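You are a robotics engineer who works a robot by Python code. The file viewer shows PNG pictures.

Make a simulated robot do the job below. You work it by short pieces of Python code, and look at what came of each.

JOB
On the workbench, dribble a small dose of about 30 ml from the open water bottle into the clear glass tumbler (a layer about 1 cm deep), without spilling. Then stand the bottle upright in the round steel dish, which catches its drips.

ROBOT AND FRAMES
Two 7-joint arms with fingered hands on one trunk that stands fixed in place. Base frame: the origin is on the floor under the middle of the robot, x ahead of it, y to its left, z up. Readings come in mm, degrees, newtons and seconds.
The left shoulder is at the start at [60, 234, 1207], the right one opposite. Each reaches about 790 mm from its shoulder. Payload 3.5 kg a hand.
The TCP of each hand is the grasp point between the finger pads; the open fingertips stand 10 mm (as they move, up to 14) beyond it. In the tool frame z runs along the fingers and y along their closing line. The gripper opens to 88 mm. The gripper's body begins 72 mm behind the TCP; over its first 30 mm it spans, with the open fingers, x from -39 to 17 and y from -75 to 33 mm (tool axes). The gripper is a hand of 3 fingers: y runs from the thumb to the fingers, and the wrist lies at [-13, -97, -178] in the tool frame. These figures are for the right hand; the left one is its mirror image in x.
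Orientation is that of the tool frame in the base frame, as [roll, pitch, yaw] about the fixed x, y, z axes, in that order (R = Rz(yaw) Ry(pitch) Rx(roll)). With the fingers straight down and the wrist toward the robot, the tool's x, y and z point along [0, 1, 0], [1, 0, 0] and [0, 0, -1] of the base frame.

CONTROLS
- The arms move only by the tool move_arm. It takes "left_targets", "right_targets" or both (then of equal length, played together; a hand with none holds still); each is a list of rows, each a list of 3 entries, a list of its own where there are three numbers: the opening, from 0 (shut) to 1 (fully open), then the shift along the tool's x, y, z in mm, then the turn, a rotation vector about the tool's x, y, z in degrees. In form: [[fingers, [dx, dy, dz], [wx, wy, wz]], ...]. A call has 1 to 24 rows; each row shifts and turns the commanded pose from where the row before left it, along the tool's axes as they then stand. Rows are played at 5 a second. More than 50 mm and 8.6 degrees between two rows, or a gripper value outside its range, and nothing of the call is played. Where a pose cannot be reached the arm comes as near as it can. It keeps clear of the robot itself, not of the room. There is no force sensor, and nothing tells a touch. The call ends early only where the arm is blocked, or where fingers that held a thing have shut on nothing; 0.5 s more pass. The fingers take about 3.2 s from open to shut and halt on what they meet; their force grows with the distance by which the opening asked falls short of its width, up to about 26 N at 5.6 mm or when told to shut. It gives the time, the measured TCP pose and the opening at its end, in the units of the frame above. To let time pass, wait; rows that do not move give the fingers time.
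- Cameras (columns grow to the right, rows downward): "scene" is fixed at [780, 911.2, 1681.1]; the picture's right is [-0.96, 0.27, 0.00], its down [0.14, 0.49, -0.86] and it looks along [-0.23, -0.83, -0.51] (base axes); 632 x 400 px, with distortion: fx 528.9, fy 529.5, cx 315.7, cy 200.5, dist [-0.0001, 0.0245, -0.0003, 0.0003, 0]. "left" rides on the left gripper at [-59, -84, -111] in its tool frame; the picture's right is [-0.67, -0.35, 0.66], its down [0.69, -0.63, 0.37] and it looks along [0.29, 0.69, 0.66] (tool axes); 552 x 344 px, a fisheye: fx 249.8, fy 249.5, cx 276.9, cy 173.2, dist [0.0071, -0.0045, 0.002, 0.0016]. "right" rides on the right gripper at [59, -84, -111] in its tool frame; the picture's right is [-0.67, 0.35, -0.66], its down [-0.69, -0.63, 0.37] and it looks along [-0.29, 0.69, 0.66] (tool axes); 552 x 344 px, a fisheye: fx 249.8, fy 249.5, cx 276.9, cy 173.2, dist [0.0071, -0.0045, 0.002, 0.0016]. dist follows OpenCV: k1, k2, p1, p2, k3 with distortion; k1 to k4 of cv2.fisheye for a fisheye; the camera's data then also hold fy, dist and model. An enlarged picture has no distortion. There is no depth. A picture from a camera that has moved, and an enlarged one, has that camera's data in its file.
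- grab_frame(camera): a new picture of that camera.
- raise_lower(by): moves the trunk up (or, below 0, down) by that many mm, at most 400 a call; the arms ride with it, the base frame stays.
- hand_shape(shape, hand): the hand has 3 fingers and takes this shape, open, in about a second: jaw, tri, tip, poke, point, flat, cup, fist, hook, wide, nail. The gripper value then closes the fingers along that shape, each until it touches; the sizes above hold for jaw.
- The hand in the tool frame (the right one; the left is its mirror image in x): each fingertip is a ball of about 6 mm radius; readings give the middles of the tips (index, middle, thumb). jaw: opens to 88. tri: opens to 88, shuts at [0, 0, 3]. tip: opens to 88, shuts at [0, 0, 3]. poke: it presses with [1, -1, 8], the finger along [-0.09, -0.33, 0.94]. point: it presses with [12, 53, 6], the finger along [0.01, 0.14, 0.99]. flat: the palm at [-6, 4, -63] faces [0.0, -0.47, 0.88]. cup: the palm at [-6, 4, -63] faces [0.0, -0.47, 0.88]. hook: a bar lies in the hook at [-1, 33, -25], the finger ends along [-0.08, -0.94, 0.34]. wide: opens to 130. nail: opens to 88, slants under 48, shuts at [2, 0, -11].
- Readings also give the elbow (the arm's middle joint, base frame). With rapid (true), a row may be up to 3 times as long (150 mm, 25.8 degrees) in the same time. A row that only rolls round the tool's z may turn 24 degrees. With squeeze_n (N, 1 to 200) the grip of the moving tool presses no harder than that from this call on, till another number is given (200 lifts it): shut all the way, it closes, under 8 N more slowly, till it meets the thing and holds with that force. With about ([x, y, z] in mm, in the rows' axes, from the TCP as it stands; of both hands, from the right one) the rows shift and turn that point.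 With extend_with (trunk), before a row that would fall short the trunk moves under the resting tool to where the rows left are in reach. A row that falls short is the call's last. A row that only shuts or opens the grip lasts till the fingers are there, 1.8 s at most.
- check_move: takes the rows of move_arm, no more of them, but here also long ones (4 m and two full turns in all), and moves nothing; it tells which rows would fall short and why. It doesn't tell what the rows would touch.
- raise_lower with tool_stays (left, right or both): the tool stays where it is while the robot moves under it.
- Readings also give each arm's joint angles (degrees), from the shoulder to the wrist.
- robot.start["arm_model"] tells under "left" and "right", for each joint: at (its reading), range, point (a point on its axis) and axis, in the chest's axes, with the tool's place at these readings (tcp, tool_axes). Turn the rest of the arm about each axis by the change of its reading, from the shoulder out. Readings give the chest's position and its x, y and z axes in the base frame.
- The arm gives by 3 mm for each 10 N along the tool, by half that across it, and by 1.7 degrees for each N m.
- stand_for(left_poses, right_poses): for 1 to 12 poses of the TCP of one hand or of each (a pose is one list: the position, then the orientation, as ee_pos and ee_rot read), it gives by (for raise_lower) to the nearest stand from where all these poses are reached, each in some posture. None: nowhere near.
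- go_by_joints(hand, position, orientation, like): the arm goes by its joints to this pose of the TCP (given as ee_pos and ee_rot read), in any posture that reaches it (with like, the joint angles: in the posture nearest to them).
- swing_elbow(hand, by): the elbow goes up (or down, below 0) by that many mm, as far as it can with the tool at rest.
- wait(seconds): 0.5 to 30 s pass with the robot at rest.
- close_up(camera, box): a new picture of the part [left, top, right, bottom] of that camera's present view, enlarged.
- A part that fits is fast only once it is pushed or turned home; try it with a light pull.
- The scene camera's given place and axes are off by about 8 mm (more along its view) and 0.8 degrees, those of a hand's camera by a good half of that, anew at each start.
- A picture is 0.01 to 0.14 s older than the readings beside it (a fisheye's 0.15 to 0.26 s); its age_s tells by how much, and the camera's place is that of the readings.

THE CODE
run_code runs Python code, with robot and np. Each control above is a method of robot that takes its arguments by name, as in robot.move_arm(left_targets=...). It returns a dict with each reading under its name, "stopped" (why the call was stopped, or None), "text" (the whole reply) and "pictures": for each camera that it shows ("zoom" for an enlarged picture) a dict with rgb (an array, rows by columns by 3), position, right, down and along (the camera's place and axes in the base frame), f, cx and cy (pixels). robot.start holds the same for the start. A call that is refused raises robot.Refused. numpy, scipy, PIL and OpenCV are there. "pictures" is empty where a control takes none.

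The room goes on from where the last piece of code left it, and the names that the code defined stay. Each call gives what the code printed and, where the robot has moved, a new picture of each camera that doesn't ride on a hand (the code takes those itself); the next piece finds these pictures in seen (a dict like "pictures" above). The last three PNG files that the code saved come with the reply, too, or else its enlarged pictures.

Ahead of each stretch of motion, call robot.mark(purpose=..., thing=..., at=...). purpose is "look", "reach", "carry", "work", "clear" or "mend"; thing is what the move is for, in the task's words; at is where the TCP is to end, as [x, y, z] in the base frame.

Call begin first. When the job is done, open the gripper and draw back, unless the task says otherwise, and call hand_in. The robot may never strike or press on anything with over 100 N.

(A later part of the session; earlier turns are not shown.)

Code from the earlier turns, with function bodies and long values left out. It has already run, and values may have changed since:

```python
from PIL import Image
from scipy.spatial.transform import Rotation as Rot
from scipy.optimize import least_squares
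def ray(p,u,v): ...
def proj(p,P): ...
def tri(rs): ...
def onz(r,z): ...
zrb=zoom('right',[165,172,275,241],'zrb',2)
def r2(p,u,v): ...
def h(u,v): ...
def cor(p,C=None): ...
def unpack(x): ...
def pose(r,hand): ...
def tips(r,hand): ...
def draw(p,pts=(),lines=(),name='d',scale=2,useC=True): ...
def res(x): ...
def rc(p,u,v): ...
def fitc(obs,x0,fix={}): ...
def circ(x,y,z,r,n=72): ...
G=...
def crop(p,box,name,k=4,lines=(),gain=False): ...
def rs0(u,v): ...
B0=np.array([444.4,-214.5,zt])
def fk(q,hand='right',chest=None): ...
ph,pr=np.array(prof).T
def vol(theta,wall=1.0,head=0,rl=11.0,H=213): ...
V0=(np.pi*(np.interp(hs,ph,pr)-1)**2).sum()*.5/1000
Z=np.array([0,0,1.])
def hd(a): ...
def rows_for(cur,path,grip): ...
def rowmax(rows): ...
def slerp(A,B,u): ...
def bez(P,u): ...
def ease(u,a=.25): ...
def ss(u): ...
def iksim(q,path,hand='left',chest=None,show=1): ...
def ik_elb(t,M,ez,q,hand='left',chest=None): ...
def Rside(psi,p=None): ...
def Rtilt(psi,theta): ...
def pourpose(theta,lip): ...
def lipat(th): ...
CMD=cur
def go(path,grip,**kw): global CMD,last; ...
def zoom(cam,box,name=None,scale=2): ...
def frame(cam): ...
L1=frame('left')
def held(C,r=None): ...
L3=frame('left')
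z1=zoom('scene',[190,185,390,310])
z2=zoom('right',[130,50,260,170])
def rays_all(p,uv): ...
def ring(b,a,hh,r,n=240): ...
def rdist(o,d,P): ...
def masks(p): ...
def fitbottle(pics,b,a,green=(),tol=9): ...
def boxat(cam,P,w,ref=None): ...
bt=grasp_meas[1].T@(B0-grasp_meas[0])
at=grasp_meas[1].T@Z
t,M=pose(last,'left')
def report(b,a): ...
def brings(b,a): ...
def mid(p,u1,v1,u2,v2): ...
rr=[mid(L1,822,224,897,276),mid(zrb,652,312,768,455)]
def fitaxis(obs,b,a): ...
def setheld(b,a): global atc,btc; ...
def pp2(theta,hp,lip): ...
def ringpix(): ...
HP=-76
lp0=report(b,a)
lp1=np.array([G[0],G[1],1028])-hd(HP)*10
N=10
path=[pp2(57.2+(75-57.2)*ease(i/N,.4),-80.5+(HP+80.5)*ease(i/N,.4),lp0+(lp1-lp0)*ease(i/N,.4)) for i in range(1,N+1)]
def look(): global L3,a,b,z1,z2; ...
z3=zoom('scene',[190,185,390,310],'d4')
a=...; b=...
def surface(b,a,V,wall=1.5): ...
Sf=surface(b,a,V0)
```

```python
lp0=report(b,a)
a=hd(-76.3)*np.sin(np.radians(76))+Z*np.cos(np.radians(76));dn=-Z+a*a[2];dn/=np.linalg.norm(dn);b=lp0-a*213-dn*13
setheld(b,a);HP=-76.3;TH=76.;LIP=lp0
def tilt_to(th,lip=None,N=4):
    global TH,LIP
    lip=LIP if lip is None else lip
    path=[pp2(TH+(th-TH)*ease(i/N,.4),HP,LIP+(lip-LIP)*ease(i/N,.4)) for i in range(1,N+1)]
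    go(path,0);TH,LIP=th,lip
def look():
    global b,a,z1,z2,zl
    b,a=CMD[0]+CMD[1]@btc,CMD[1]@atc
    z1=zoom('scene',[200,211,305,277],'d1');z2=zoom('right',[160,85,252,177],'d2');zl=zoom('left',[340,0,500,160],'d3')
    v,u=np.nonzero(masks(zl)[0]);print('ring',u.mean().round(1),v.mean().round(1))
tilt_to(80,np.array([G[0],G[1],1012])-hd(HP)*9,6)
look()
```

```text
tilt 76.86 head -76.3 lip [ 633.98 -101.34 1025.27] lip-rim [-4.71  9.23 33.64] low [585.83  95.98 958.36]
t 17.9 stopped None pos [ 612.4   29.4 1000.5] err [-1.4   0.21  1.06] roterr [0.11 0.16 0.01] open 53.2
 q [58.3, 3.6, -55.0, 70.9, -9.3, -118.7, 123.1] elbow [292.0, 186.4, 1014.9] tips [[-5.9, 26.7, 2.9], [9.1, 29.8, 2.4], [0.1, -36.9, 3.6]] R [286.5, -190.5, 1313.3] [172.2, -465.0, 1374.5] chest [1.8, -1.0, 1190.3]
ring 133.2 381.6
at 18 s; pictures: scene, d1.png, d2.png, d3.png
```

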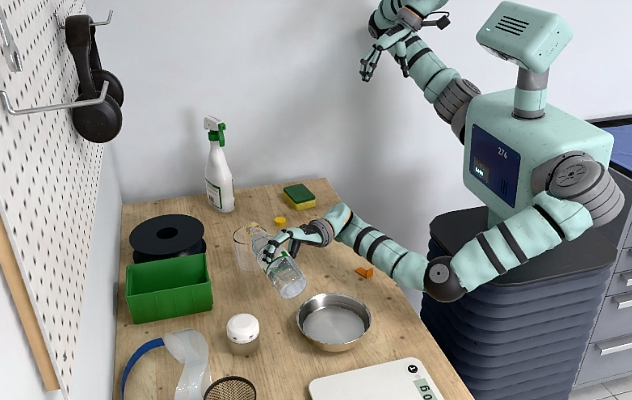

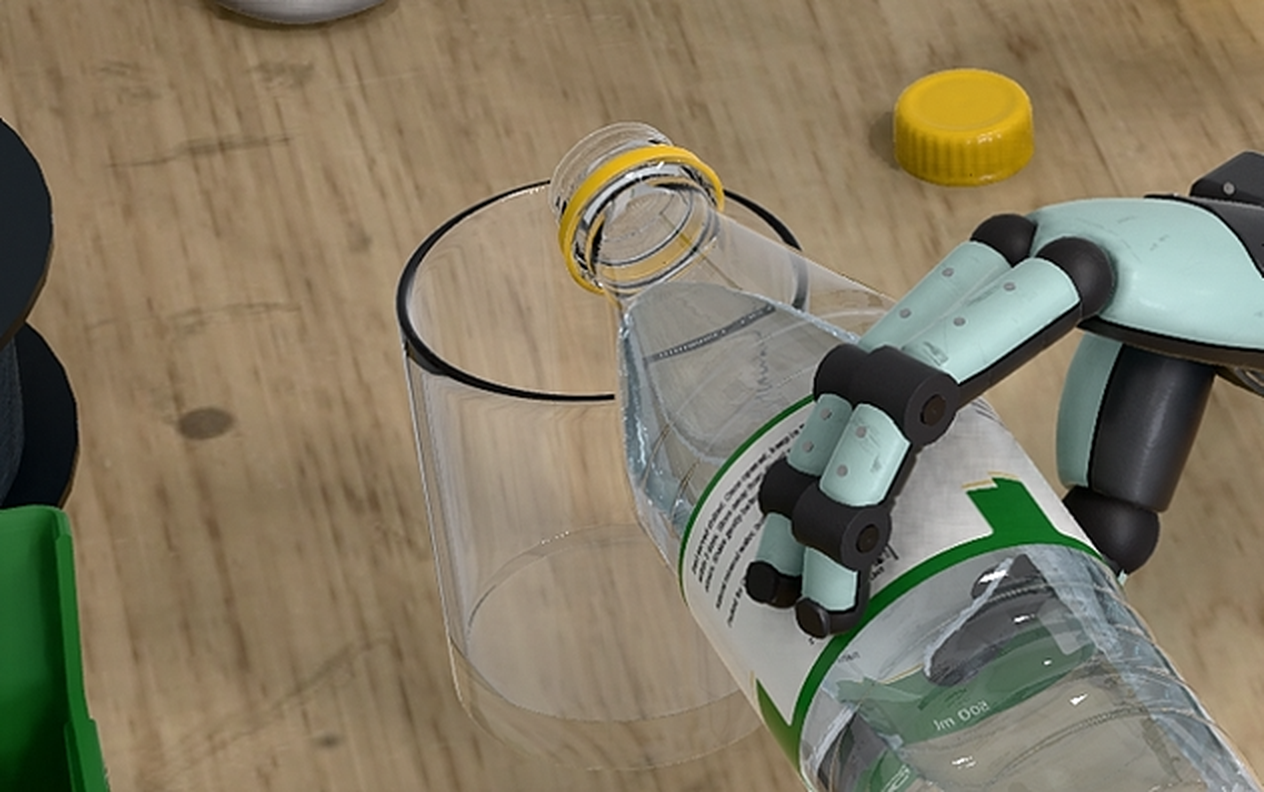

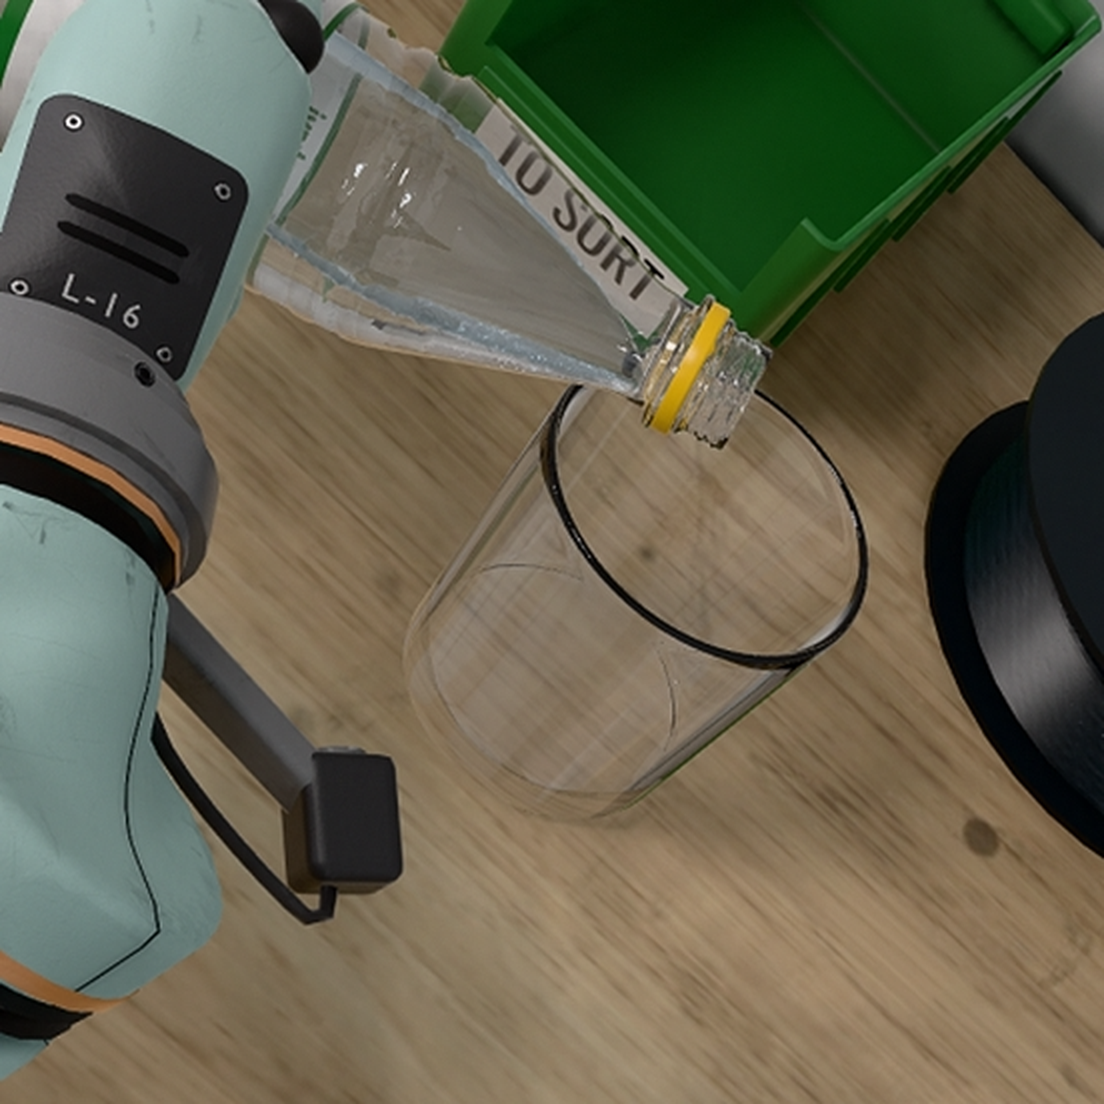

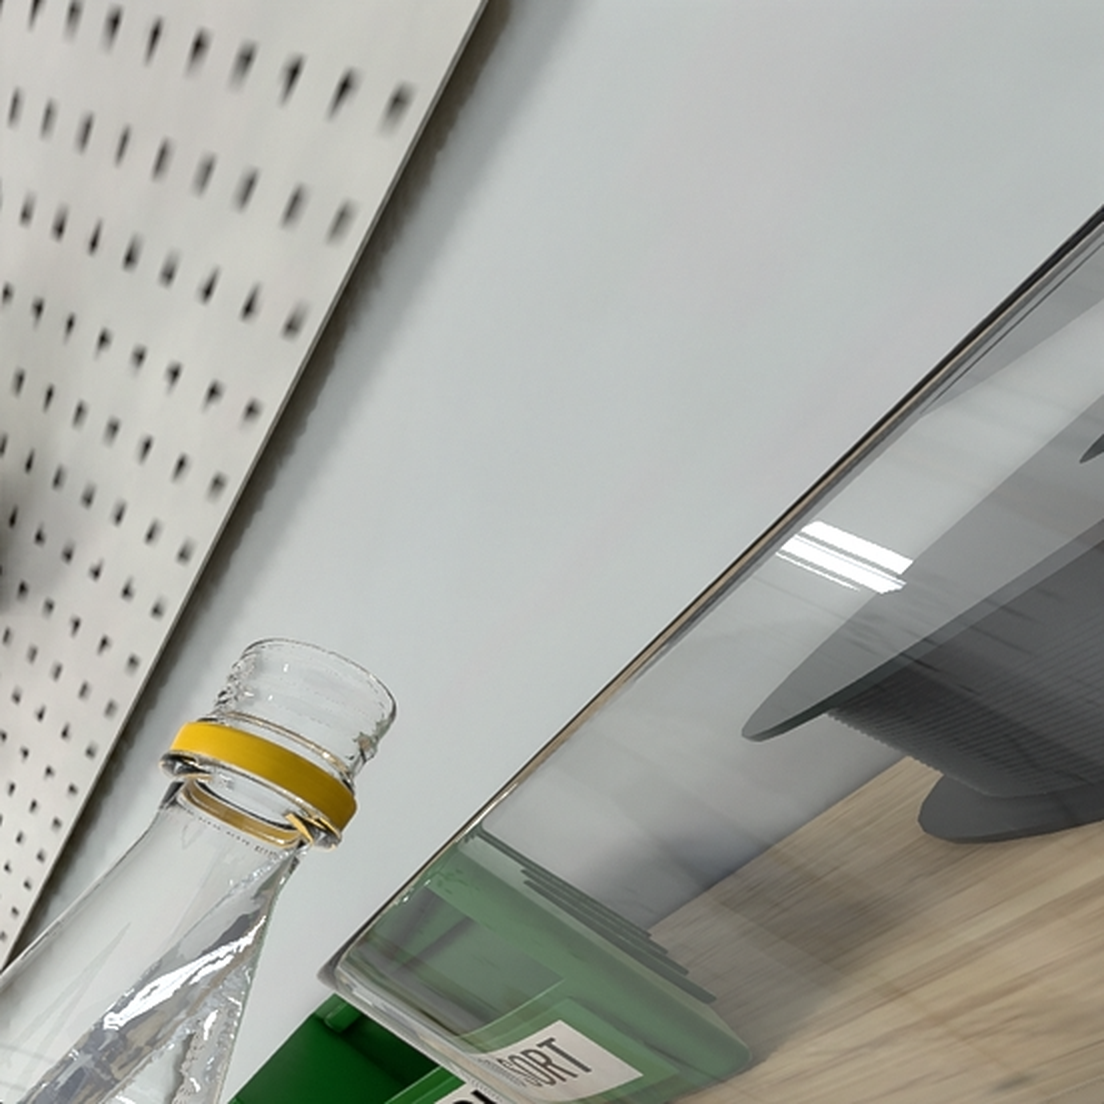

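```python
c,e=tri([mid(z1,570,268,716,172),mid(z2,722,304,660,433)]);print(c,e,'pred',b+a*200)
dlt=c-(b+a*200);print(dlt)
if np.linalg.norm(dlt)<8:
    setheld(b+dlt,a);LIP=LIP+dlt
z1e,z2e=z1,z2
def look():
    global b,a,z1,z2,zl
    b,a=CMD[0]+CMD[1]@btc,CMD[1]@atc
    z1=zoom('scene',[200,211,305,277],'d1');z2=zoom('right',[160,85,252,177],'d2');zl=zoom('left',[370,0,470,100],'d3',1.5)
    v,u=np.nonzero(masks(zl)[0]);print('ring',u.mean().round(1),v.mean().round(1))
tilt_to(82,np.array([G[0],G[1],1010])-hd(HP)*8,6)
look()
```

```text
[ 634.39  -88.78 1020.86] [np.float64(1.6403155528337412), np.float64(1.640315552833818)] pred [ 632.99  -87.2  1022.55]
[ 1.39 -1.58 -1.68]
t 19.7 stopped None pos [ 610.9   29.8 1005.8] err [-1.67 -0.3   1.97] roterr [-0.19 -0.13 -0.22] open 53.2
 q [58.5, 4.1, -55.3, 71.6, -9.3, -119.0, 121.5] elbow [292.7, 190.1, 1013.3] tips [[-5.9, 26.7, 2.9], [9.1, 29.8, 2.4], [0.1, -36.9, 3.6]] R [286.5, -190.4, 1313.4] [172.2, -465.0, 1374.5] chest [1.8, -0.9, 1190.3]
ring 92.4 282.2
at 21 s; pictures: scene, d1.png, d2.png, d3.png
```

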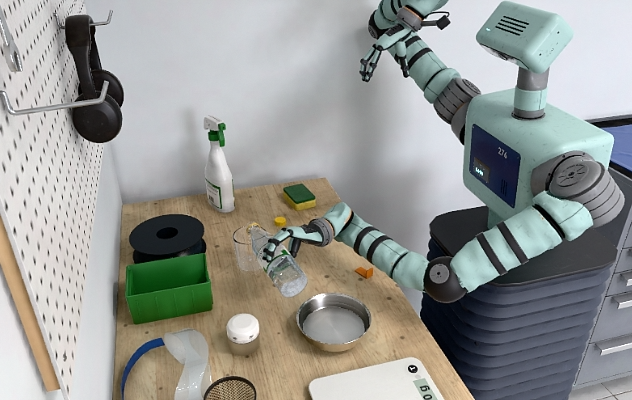

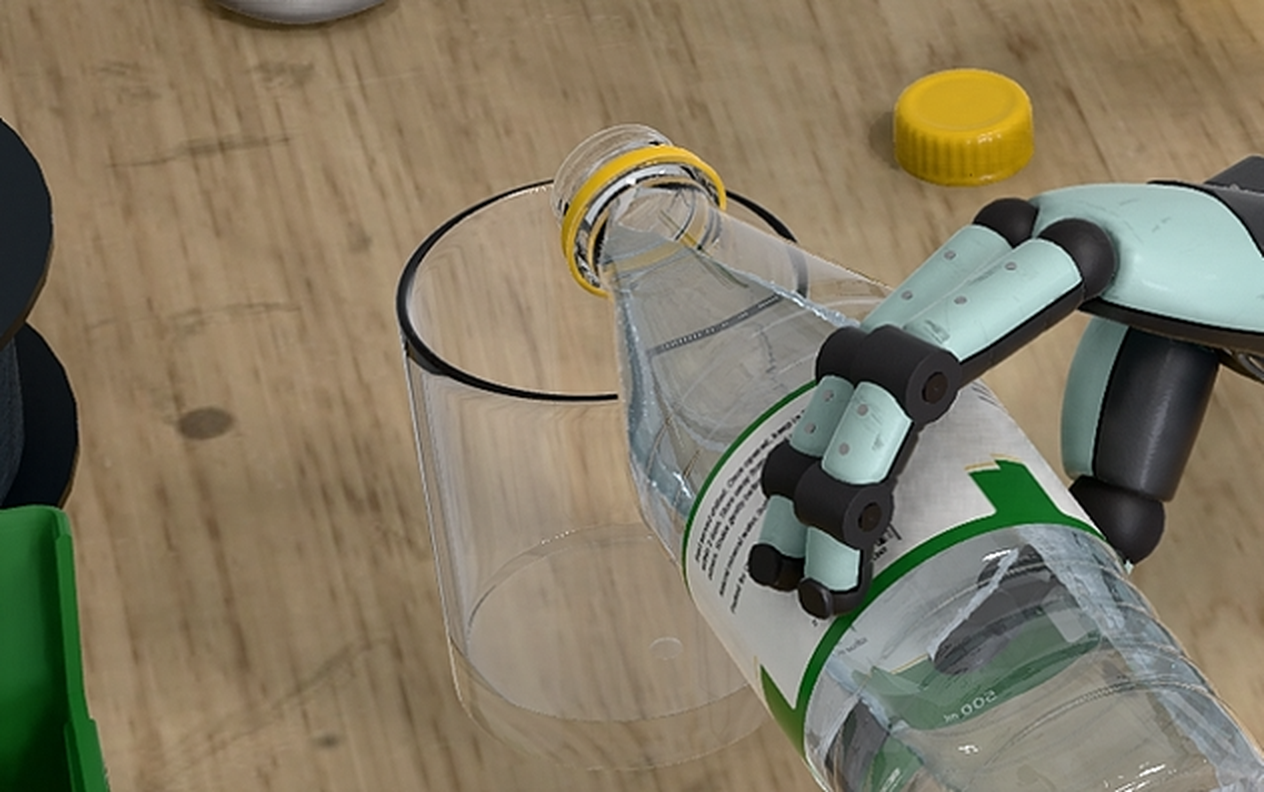

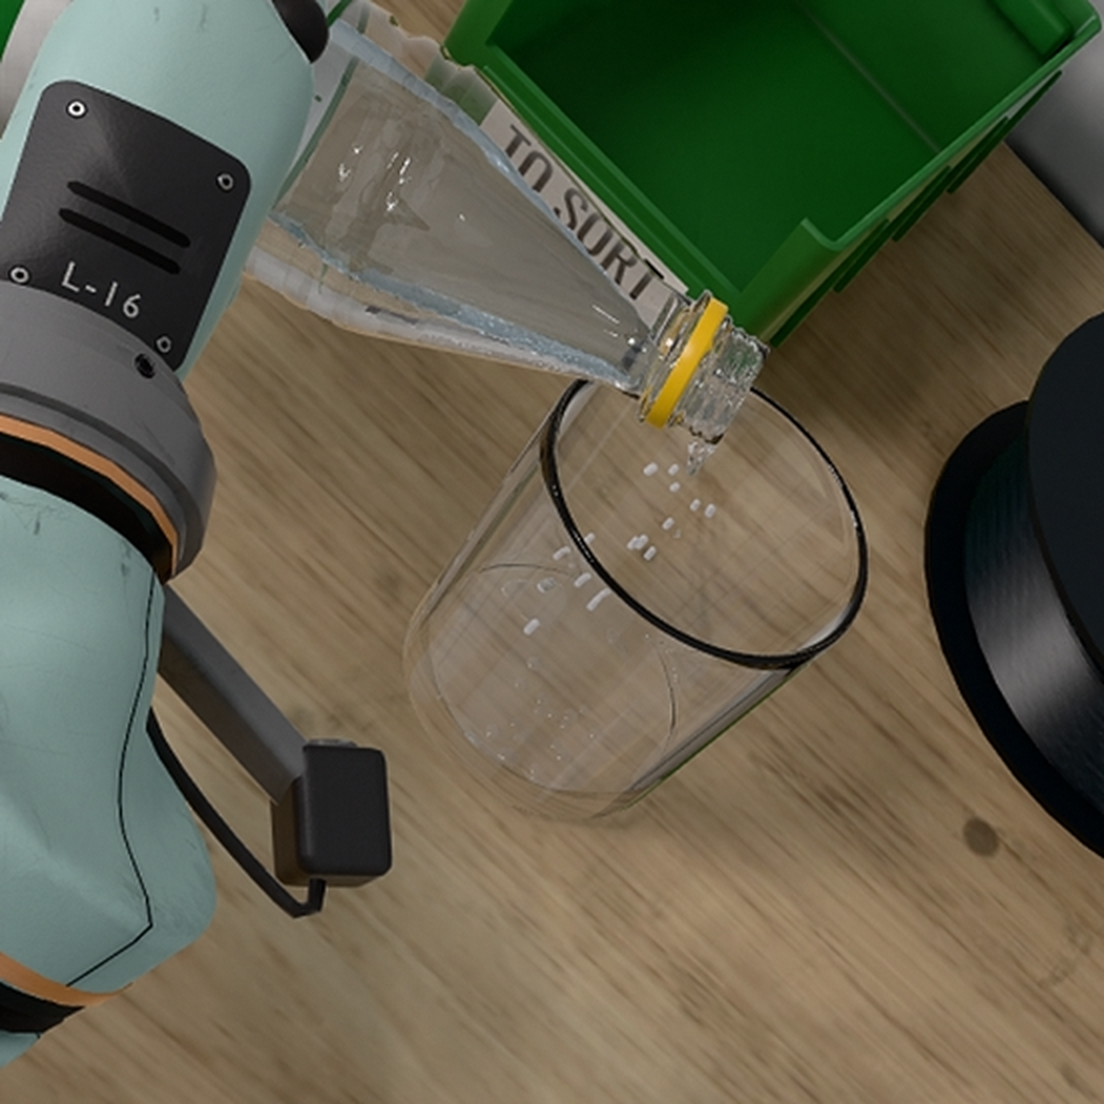

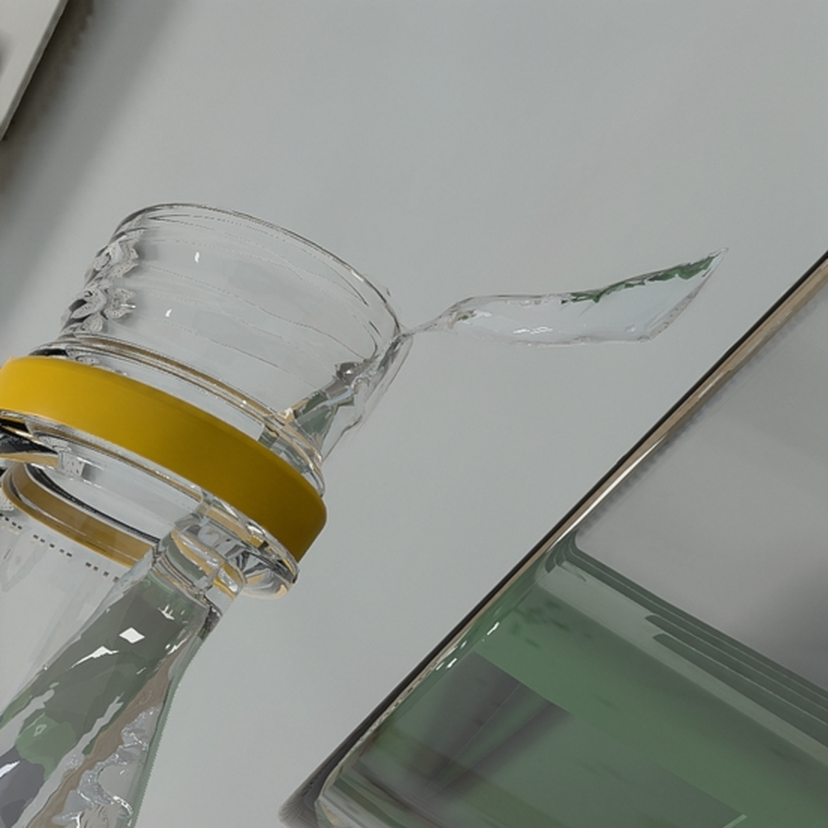

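```python
def lookg():
    global gs,gr,gl
    gs=zoom('scene',[220,238,284,278],'d1');gr=zoom('right',[180,100,240,160],'d2');gl=frame('left')
    Image.fromarray(gl['rgb']).resize((1104,688),Image.LANCZOS).save('d3.png')
lookg()
```

```text
at 26 s; pictures: d1.png, d2.png, d3.png
```

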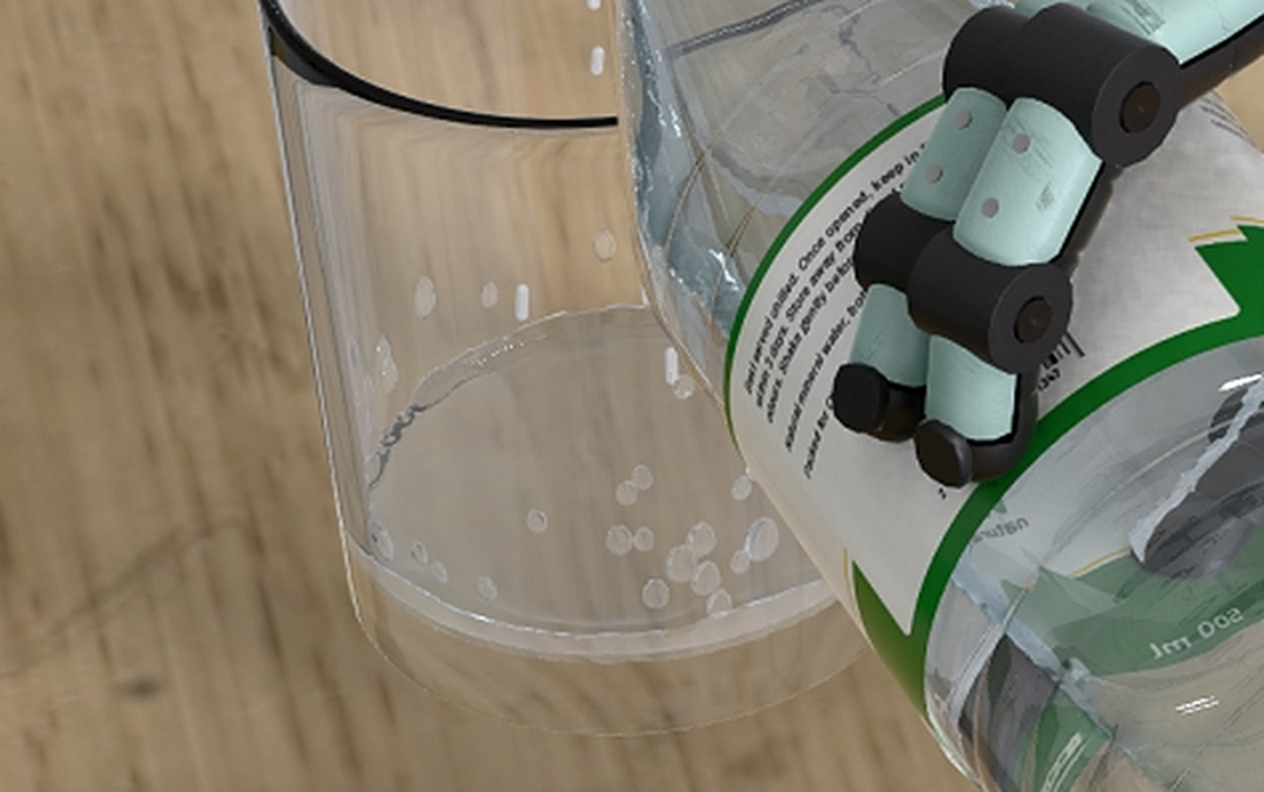

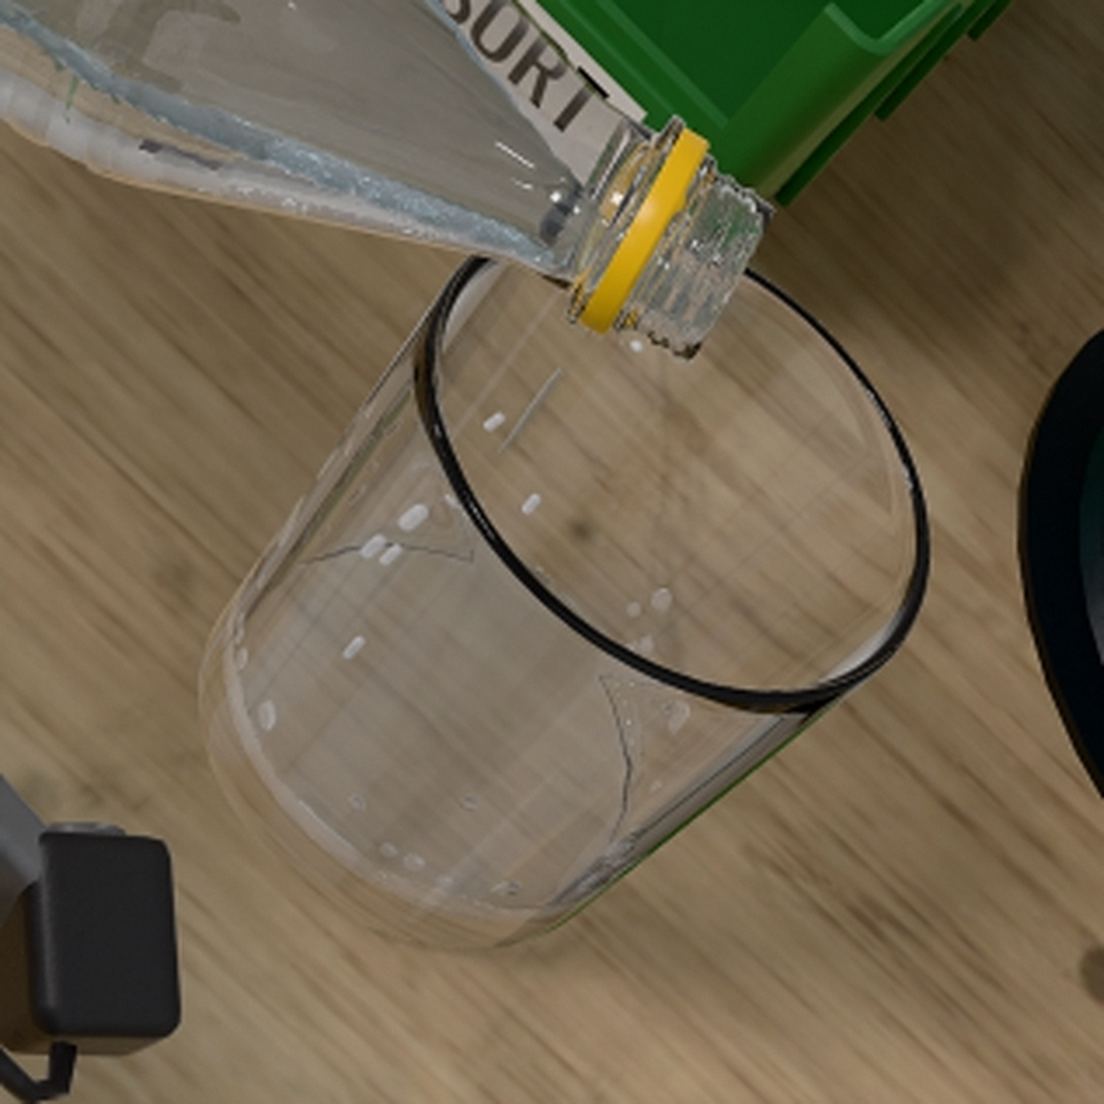

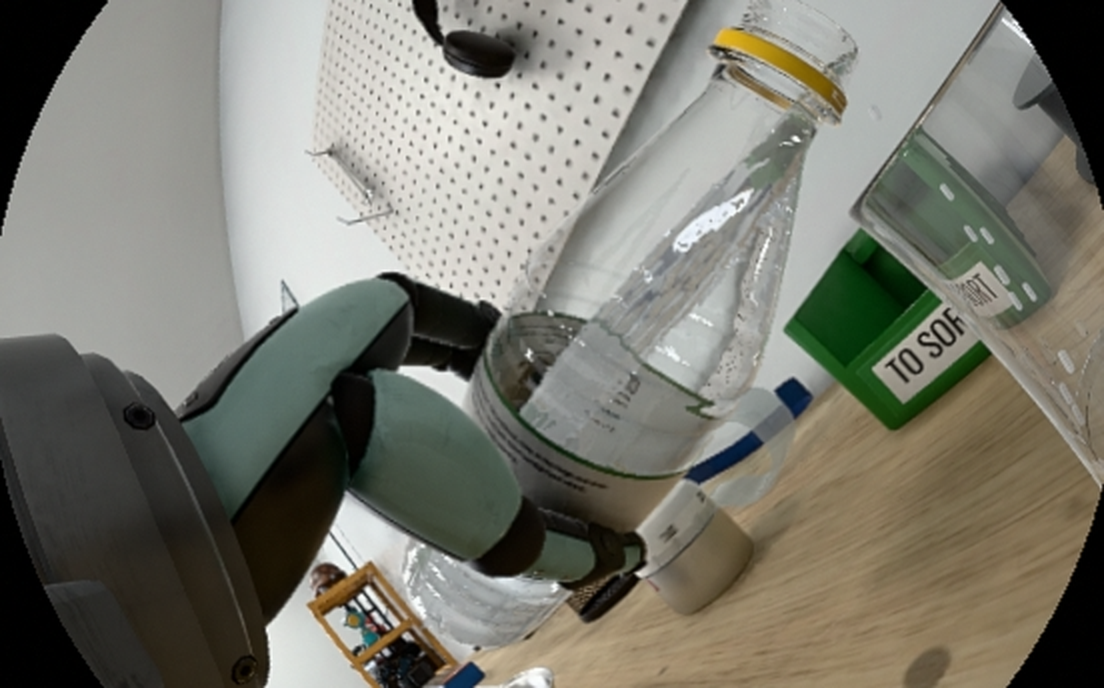

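```python
from scipy.ndimage import map_coordinates,gaussian_filter1d
ZS=np.arange(907,928,.2)
def profile(p):
    q=cor(p);az=np.arctan2(q['position'][1]-G[1],q['position'][0]-G[0])+np.radians(np.linspace(-35,25,60))
    g=p['rgb'][...,2].astype(float);out=[]
    for z_ in ZS:
        r=33.3+(z_-911)*.058
        uv=proj(q,np.stack([G[0]+r*np.cos(az),G[1]+r*np.sin(az),z_+0*az],1))
        out.append(map_coordinates(g,[uv[:,1],uv[:,0]],order=1).mean())
    return np.array(out)
def level(p):
    f=profile(p);r=f-gaussian_filter1d(f,5);r[ZS<913.5]=-99;i=r.argmax();return ZS[i],r[i]
gs1=gs;zold=level(gs1);print('old',zold)
gs=zoom('scene',[220,238,284,278],'d1');zn=level(gs);dep=zn[0]-zold[0]+3.6;print('now',zn,dep)
if dep>7.8: tilt_to(77,LIP+Z*8,4)
else: tilt_to(82,np.array([G[0],G[1],1010.5])-hd(HP)*2,4)
gs2=gs;gs=zoom('scene',[220,238,284,278],'d2');print('after',level(gs))
gl=frame('left');Image.fromarray(gl['rgb']).resize((1104,688),Image.LANCZOS).save('d3.png')
print(profile(gs1)[:70].round(0));print(profile(gs)[:70].round(0))
```

```text
old (np.float64(914.2000000000016), np.float64(13.002486374857824))
now (np.float64(915.4000000000019), np.float64(13.273716301568726)) 4.8000000000002725
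t 31.8 stopped None pos [ 613.6   23.8 1006.3] err [-0.39 -0.47  1.97] roterr [-0.08 -0.3  -0.23] open 53.2
 q [59.2, 3.0, -55.2, 70.0, -9.4, -118.8, 121.7] elbow [295.7, 185.8, 1019.1] tips [[-5.9, 26.7, 2.9], [9.1, 29.8, 2.4], [0.1, -36.9, 3.6]] R [286.5, -190.6, 1313.3] [172.2, -465.0, 1374.5] chest [1.8, -1.1, 1190.3]
after (np.float64(918.2000000000025), np.float64(9.706967093785778))
[ 97.  97.  97.  97.  97.  97.  97.  97.  97.  97.  97.  98. 100. 106. 114. 121. 124. 124. 126. 129. 137. 145. 150. 150. 148. 146. 145. 144. 143. 143. 142.
 141. 140. 142. 148. 152. 151. 142. 132. 126. 125. 126. 126. 126. 127. 128. 130. 129. 128. 127. 126. 124. 123. 123. 123. 123. 124. 124. 124. 124. 124. 124.
 124. 124. 124. 124. 124. 124. 124. 124.]
[ 96.  96.  96.  96.  96.  96.  96.  96.  96.  96.  96.  97.  99. 105. 113. 120. 123. 124. 125. 129. 136. 143. 148. 148. 147. 145. 145. 144. 143. 142. 142.
 141. 141. 140. 139. 139. 139. 139. 139. 139. 140. 140. 141. 142. 145. 147. 148. 148. 145. 138. 130. 126. 128. 135. 141. 145. 144. 140. 136. 132. 128. 126.
 124. 123. 123. 122. 121. 121. 120. 120.]
at 32 s; pictures: scene, d1.png, d2.png, d3.png
```

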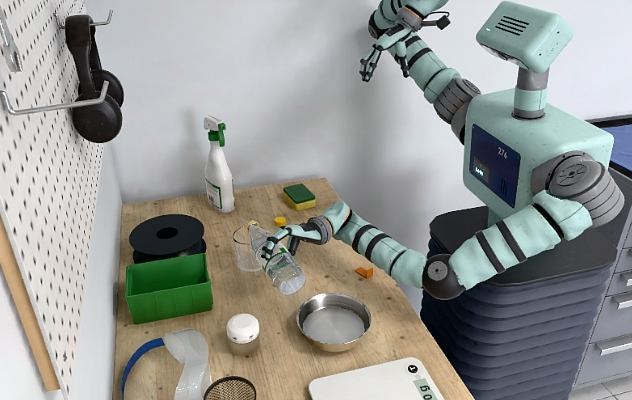

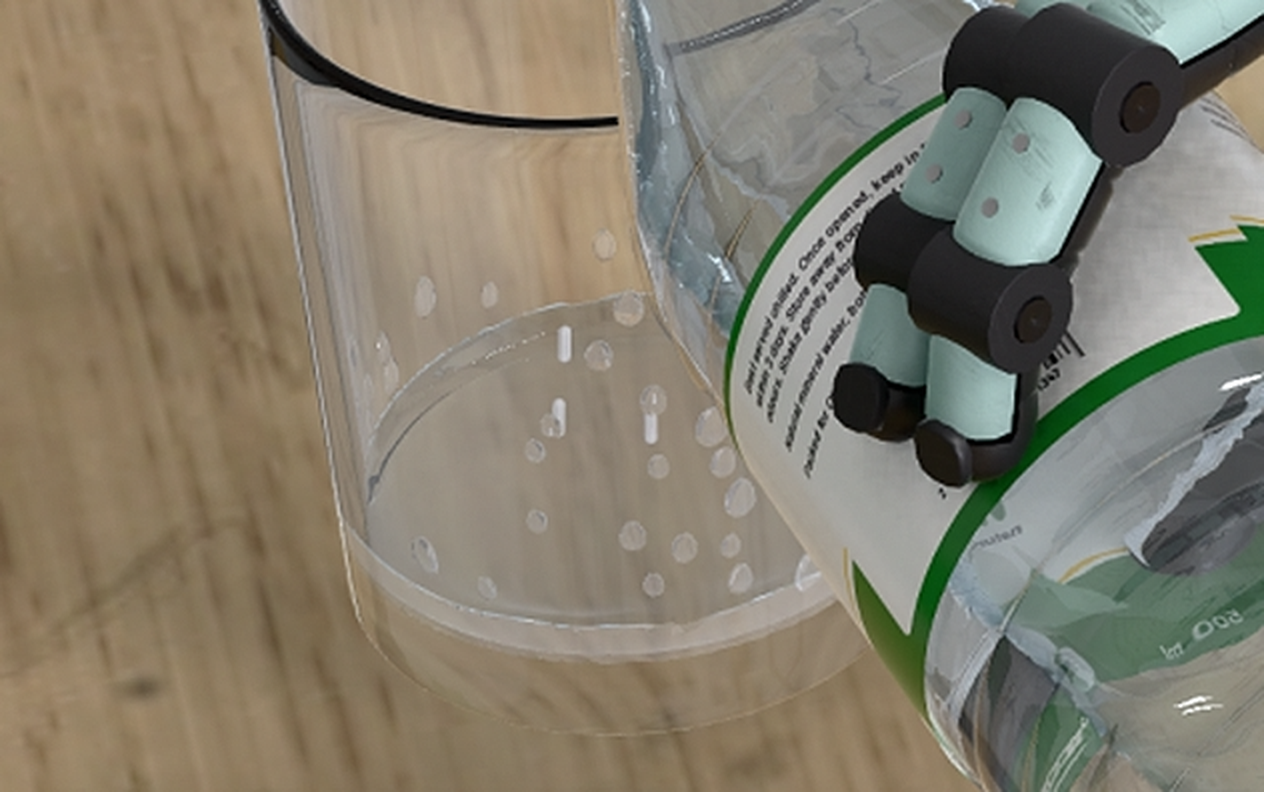

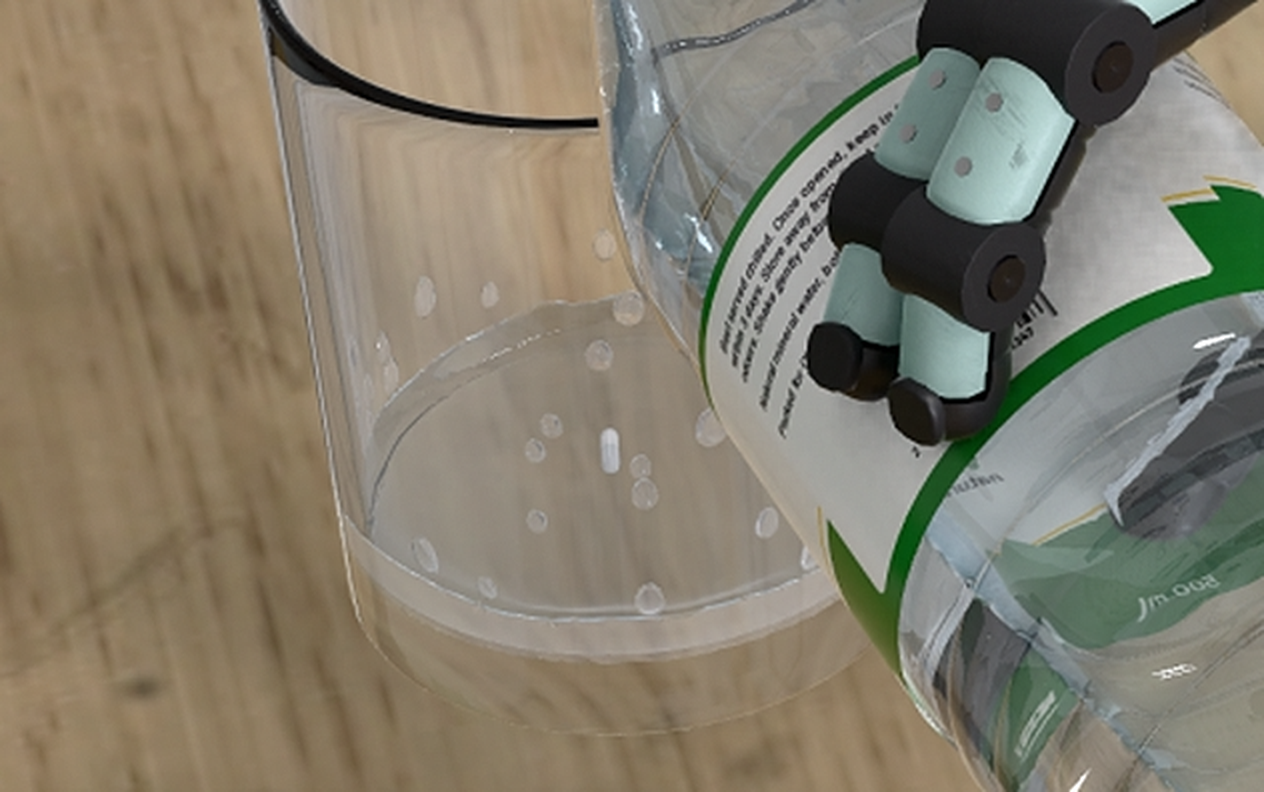

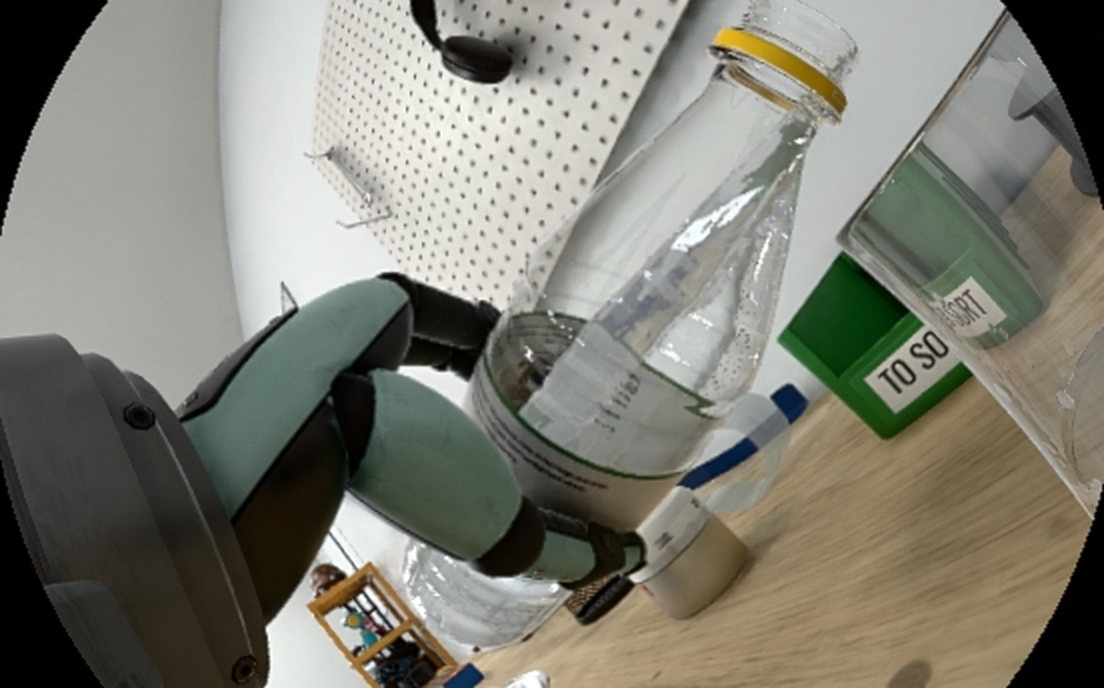

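```python
def level(p):
    f=gaussian_filter1d(profile(p),1);g=np.gradient(f);g[ZS<914.5]=0
    thr=min(g.min()*.6,-1.5);i=np.nonzero(g<thr)[0]
    if len(i)==0: return np.nan
    i=i[0]
    while i+1<len(g) and g[i+1]<g[i]: i+=1
    return round(ZS[i]-.2-911.0,1)
BX=[220,238,284,278]
d0=level(zoom('scene',BX));print('before',d0,level(gs1),level(gs2))
hist=[];pics=[]
if d0<8.0:
    tilt_to(82+float(np.clip((8.8-d0)*3.53/21+.08,.1,.65)),None,3)
    for k in range(36):
        p=zoom('scene',BX);pics.append(p);hist.append(level(p))
        if len(hist)>=3 and np.median(hist[-3:])>=8.3: break
print(hist)
if d0>=8 or np.median(hist[-3:])>=8.3:
    tilt_to(75,LIP+Z*14,5)
lookg();print('level',level(gs))
```

```text
before 5.0 3.4 4.6
t 33.4 stopped None pos [ 614.3   24.3 1007.1] err [ 0.32 -0.03  1.24] roterr [-0.17 -0.01 -0.23] open 53.2
 q [59.4, 3.1, -55.2, 70.0, -9.2, -118.8, 120.8] elbow [294.6, 184.9, 1017.7] tips [[-5.9, 26.7, 2.9], [9.1, 29.8, 2.4], [0.1, -36.9, 3.6]] R [286.5, -190.4, 1313.4] [172.2, -465.0, 1374.5] chest [1.8, -0.9, 1190.3]
[np.float64(5.8), np.float64(5.8), np.float64(4.6), np.float64(6.2), np.float64(6.8), np.float64(6.8), np.float64(4.6), np.float64(5.8), np.float64(6.6), np.float64(5.6), np.float64(5.8), np.float64(6.4), np.float64(9.8), np.float64(5.8), np.float64(6.0), np.float64(6.0), np.float64(6.6), np.float64(7.2), np.float64(6.4), np.float64(10.0), np.float64(8.6)]
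t 36.9 stopped None pos [ 612.6   22.5 1003.5] err [-1.81 -0.06  1.56] roterr [ 0.02 -0.16 -0.21] open 53.2
 q [58.5, 2.5, -53.7, 70.3, -8.8, -118.7, 127.2] elbow [291.3, 181.7, 1020.2] tips [[-5.9, 26.7, 2.9], [9.1, 29.8, 2.4], [0.1, -36.9, 3.6]] R [286.5, -190.5, 1313.3] [172.4, -462.3, 1372.0] chest [1.6, -1.9, 1191.7]
level 7.4
at 38 s; pictures: scene, d1.png, d2.png, d3.png
```

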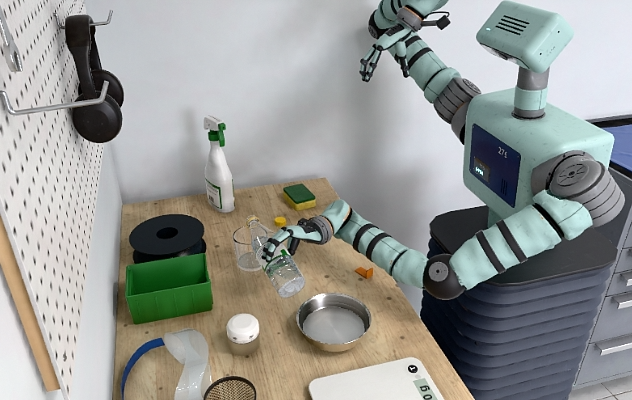

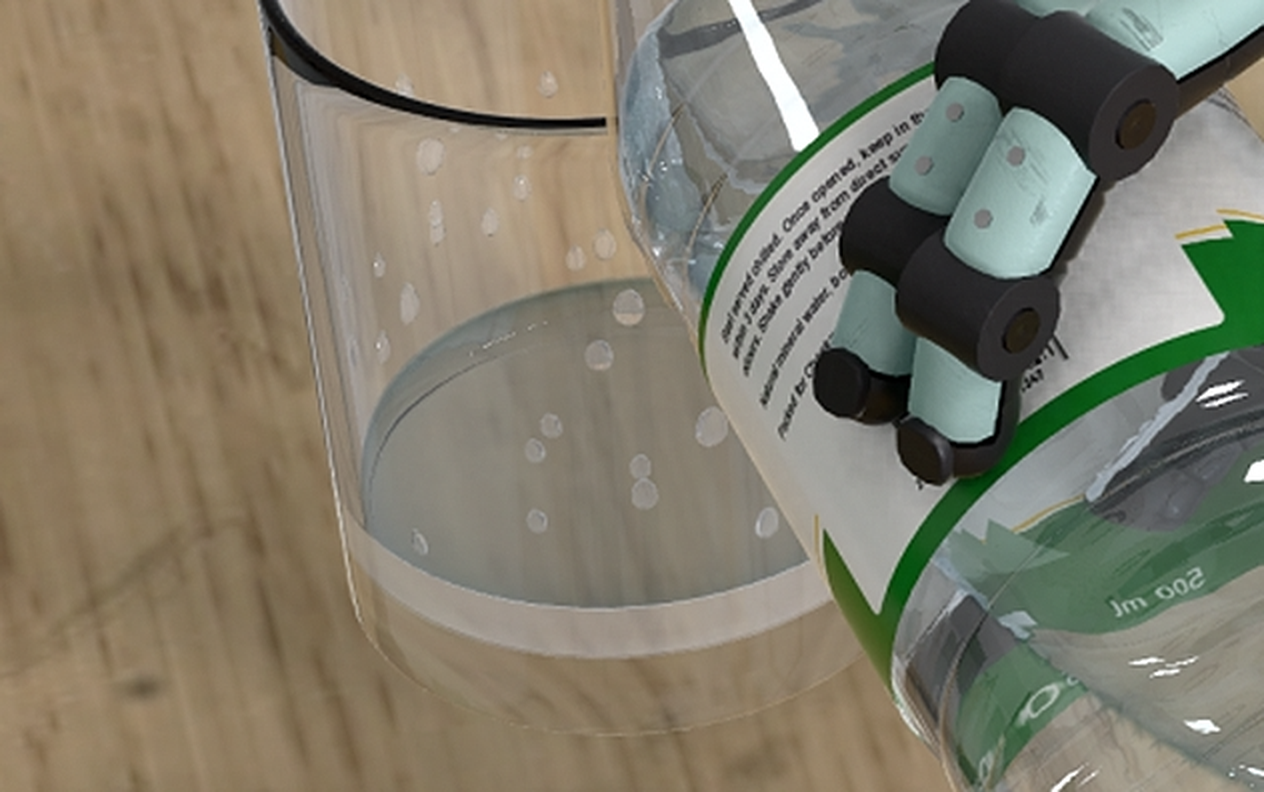

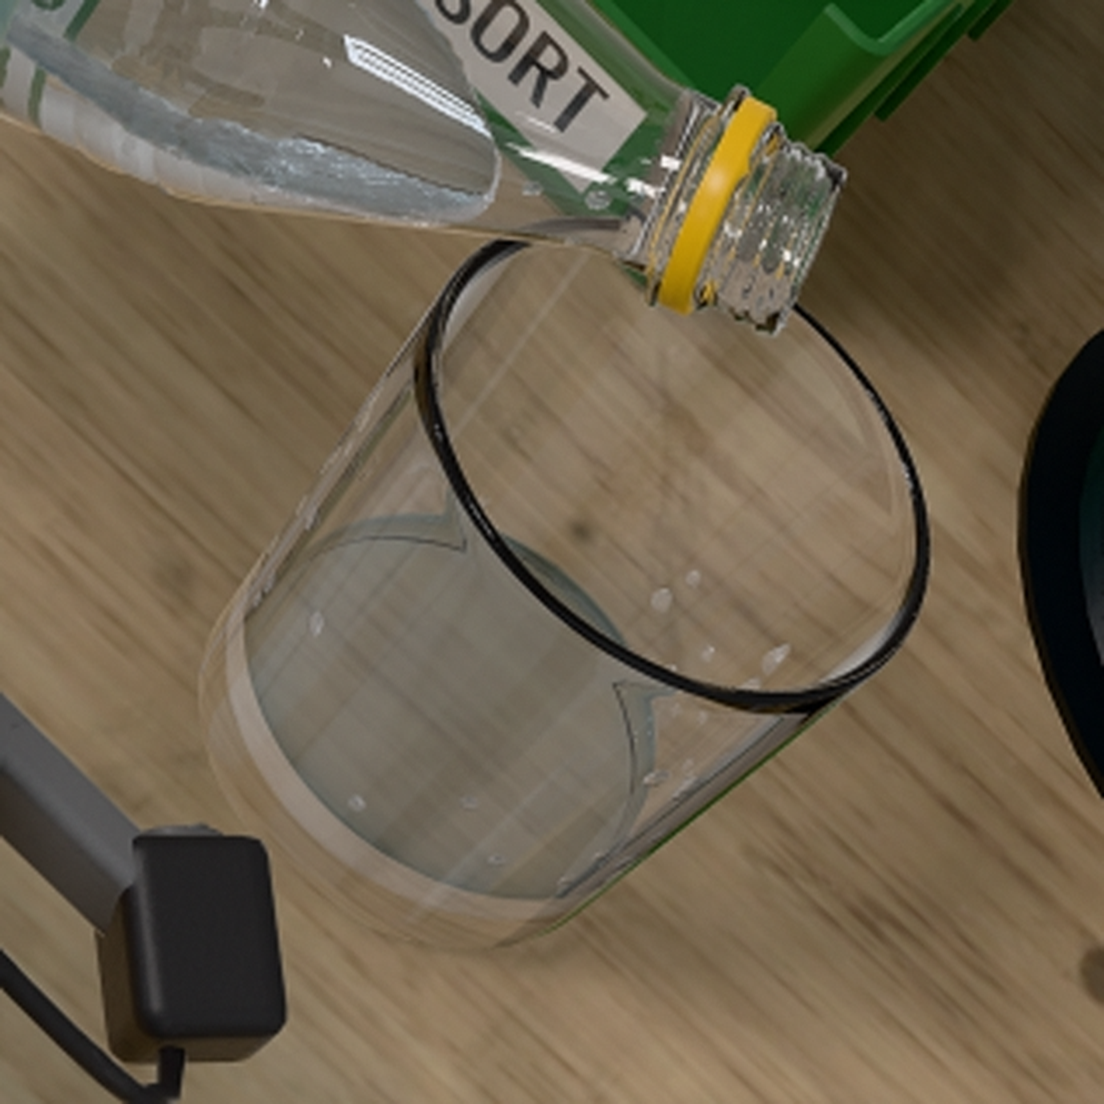

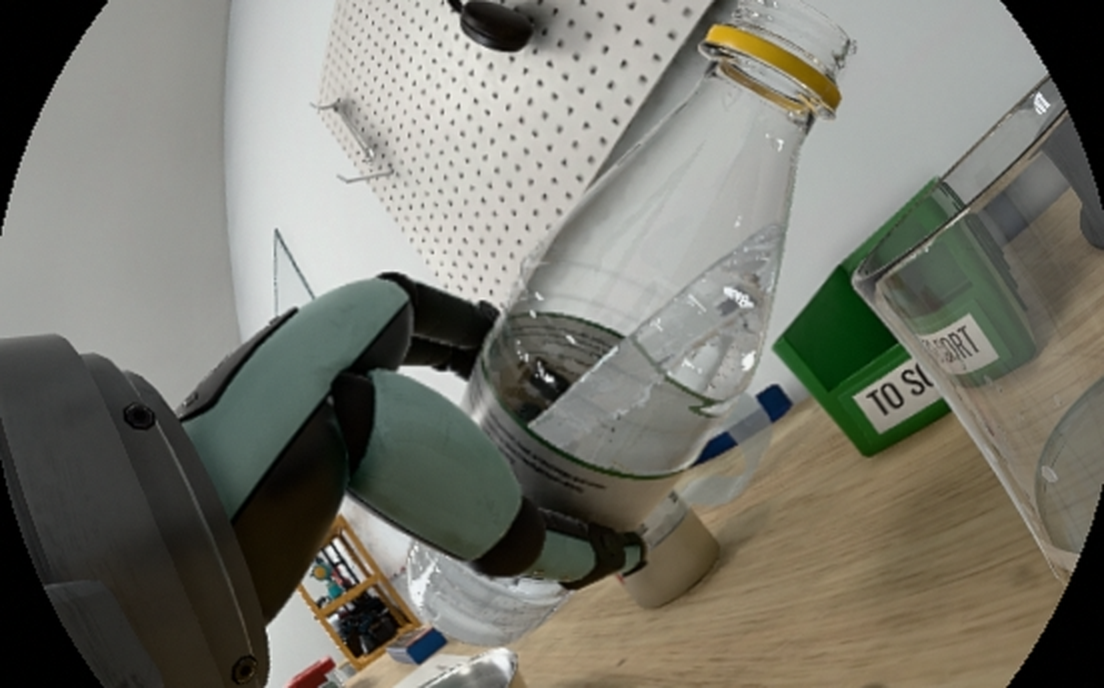

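```python
gs=zoom('scene',BX);gr=zoom('right',[180,100,240,160]);print(level(gs),profile(gs)[:75].round(0))
W,e=fitc([(gs,[(600,607),(450,585),(750,589),(380,547)]),(gr,[(247,650),(300,785),(400,868),(500,897),(550,563),(600,610)])],[G[0],G[1],918,33.5],{0:G[0],1:G[1]});print('surface',W,e)
F,e=fitc([(gs,[(600,657),(450,633),(750,640)])],[G[0],G[1],911,33],{0:G[0],1:G[1],3:W[3]-.4});print('floor',F,e)
print('ml',np.pi*(W[3]-.2)**2*(W[2]-F[2])/1000)
draw(gs,lines=[circ(*W),circ(*F)],name='d1');draw(gr,lines=[circ(*W),circ(*F)],name='d2')
gl=zoom('left',[480,190,552,300],'d3')
```

```text
7.4 [ 96.  96.  96.  96.  96.  96.  96.  96.  96.  96.  97.  97.  97.  97.  96.  97. 101. 110. 120. 131. 139. 146. 148. 148. 147. 145. 145. 144. 143. 143. 142.
 141. 141. 140. 139. 139. 139. 139. 139. 139. 139. 140. 140. 140. 140. 140. 140. 140. 140. 140. 140. 140. 140. 141. 146. 152. 151. 139. 121. 109. 105. 105.
 106. 106. 106. 106. 106. 107. 107. 107. 107. 107. 107. 107. 107.]
surface [ 638.73 -110.58  919.3    34.74] 2.2646035581087673
floor [ 638.69 -110.57  911.15   34.34] 0.6780636333649426
ml 30.54430380023682
at 38 s; pictures: d1.png, d2.png, d3.png
```

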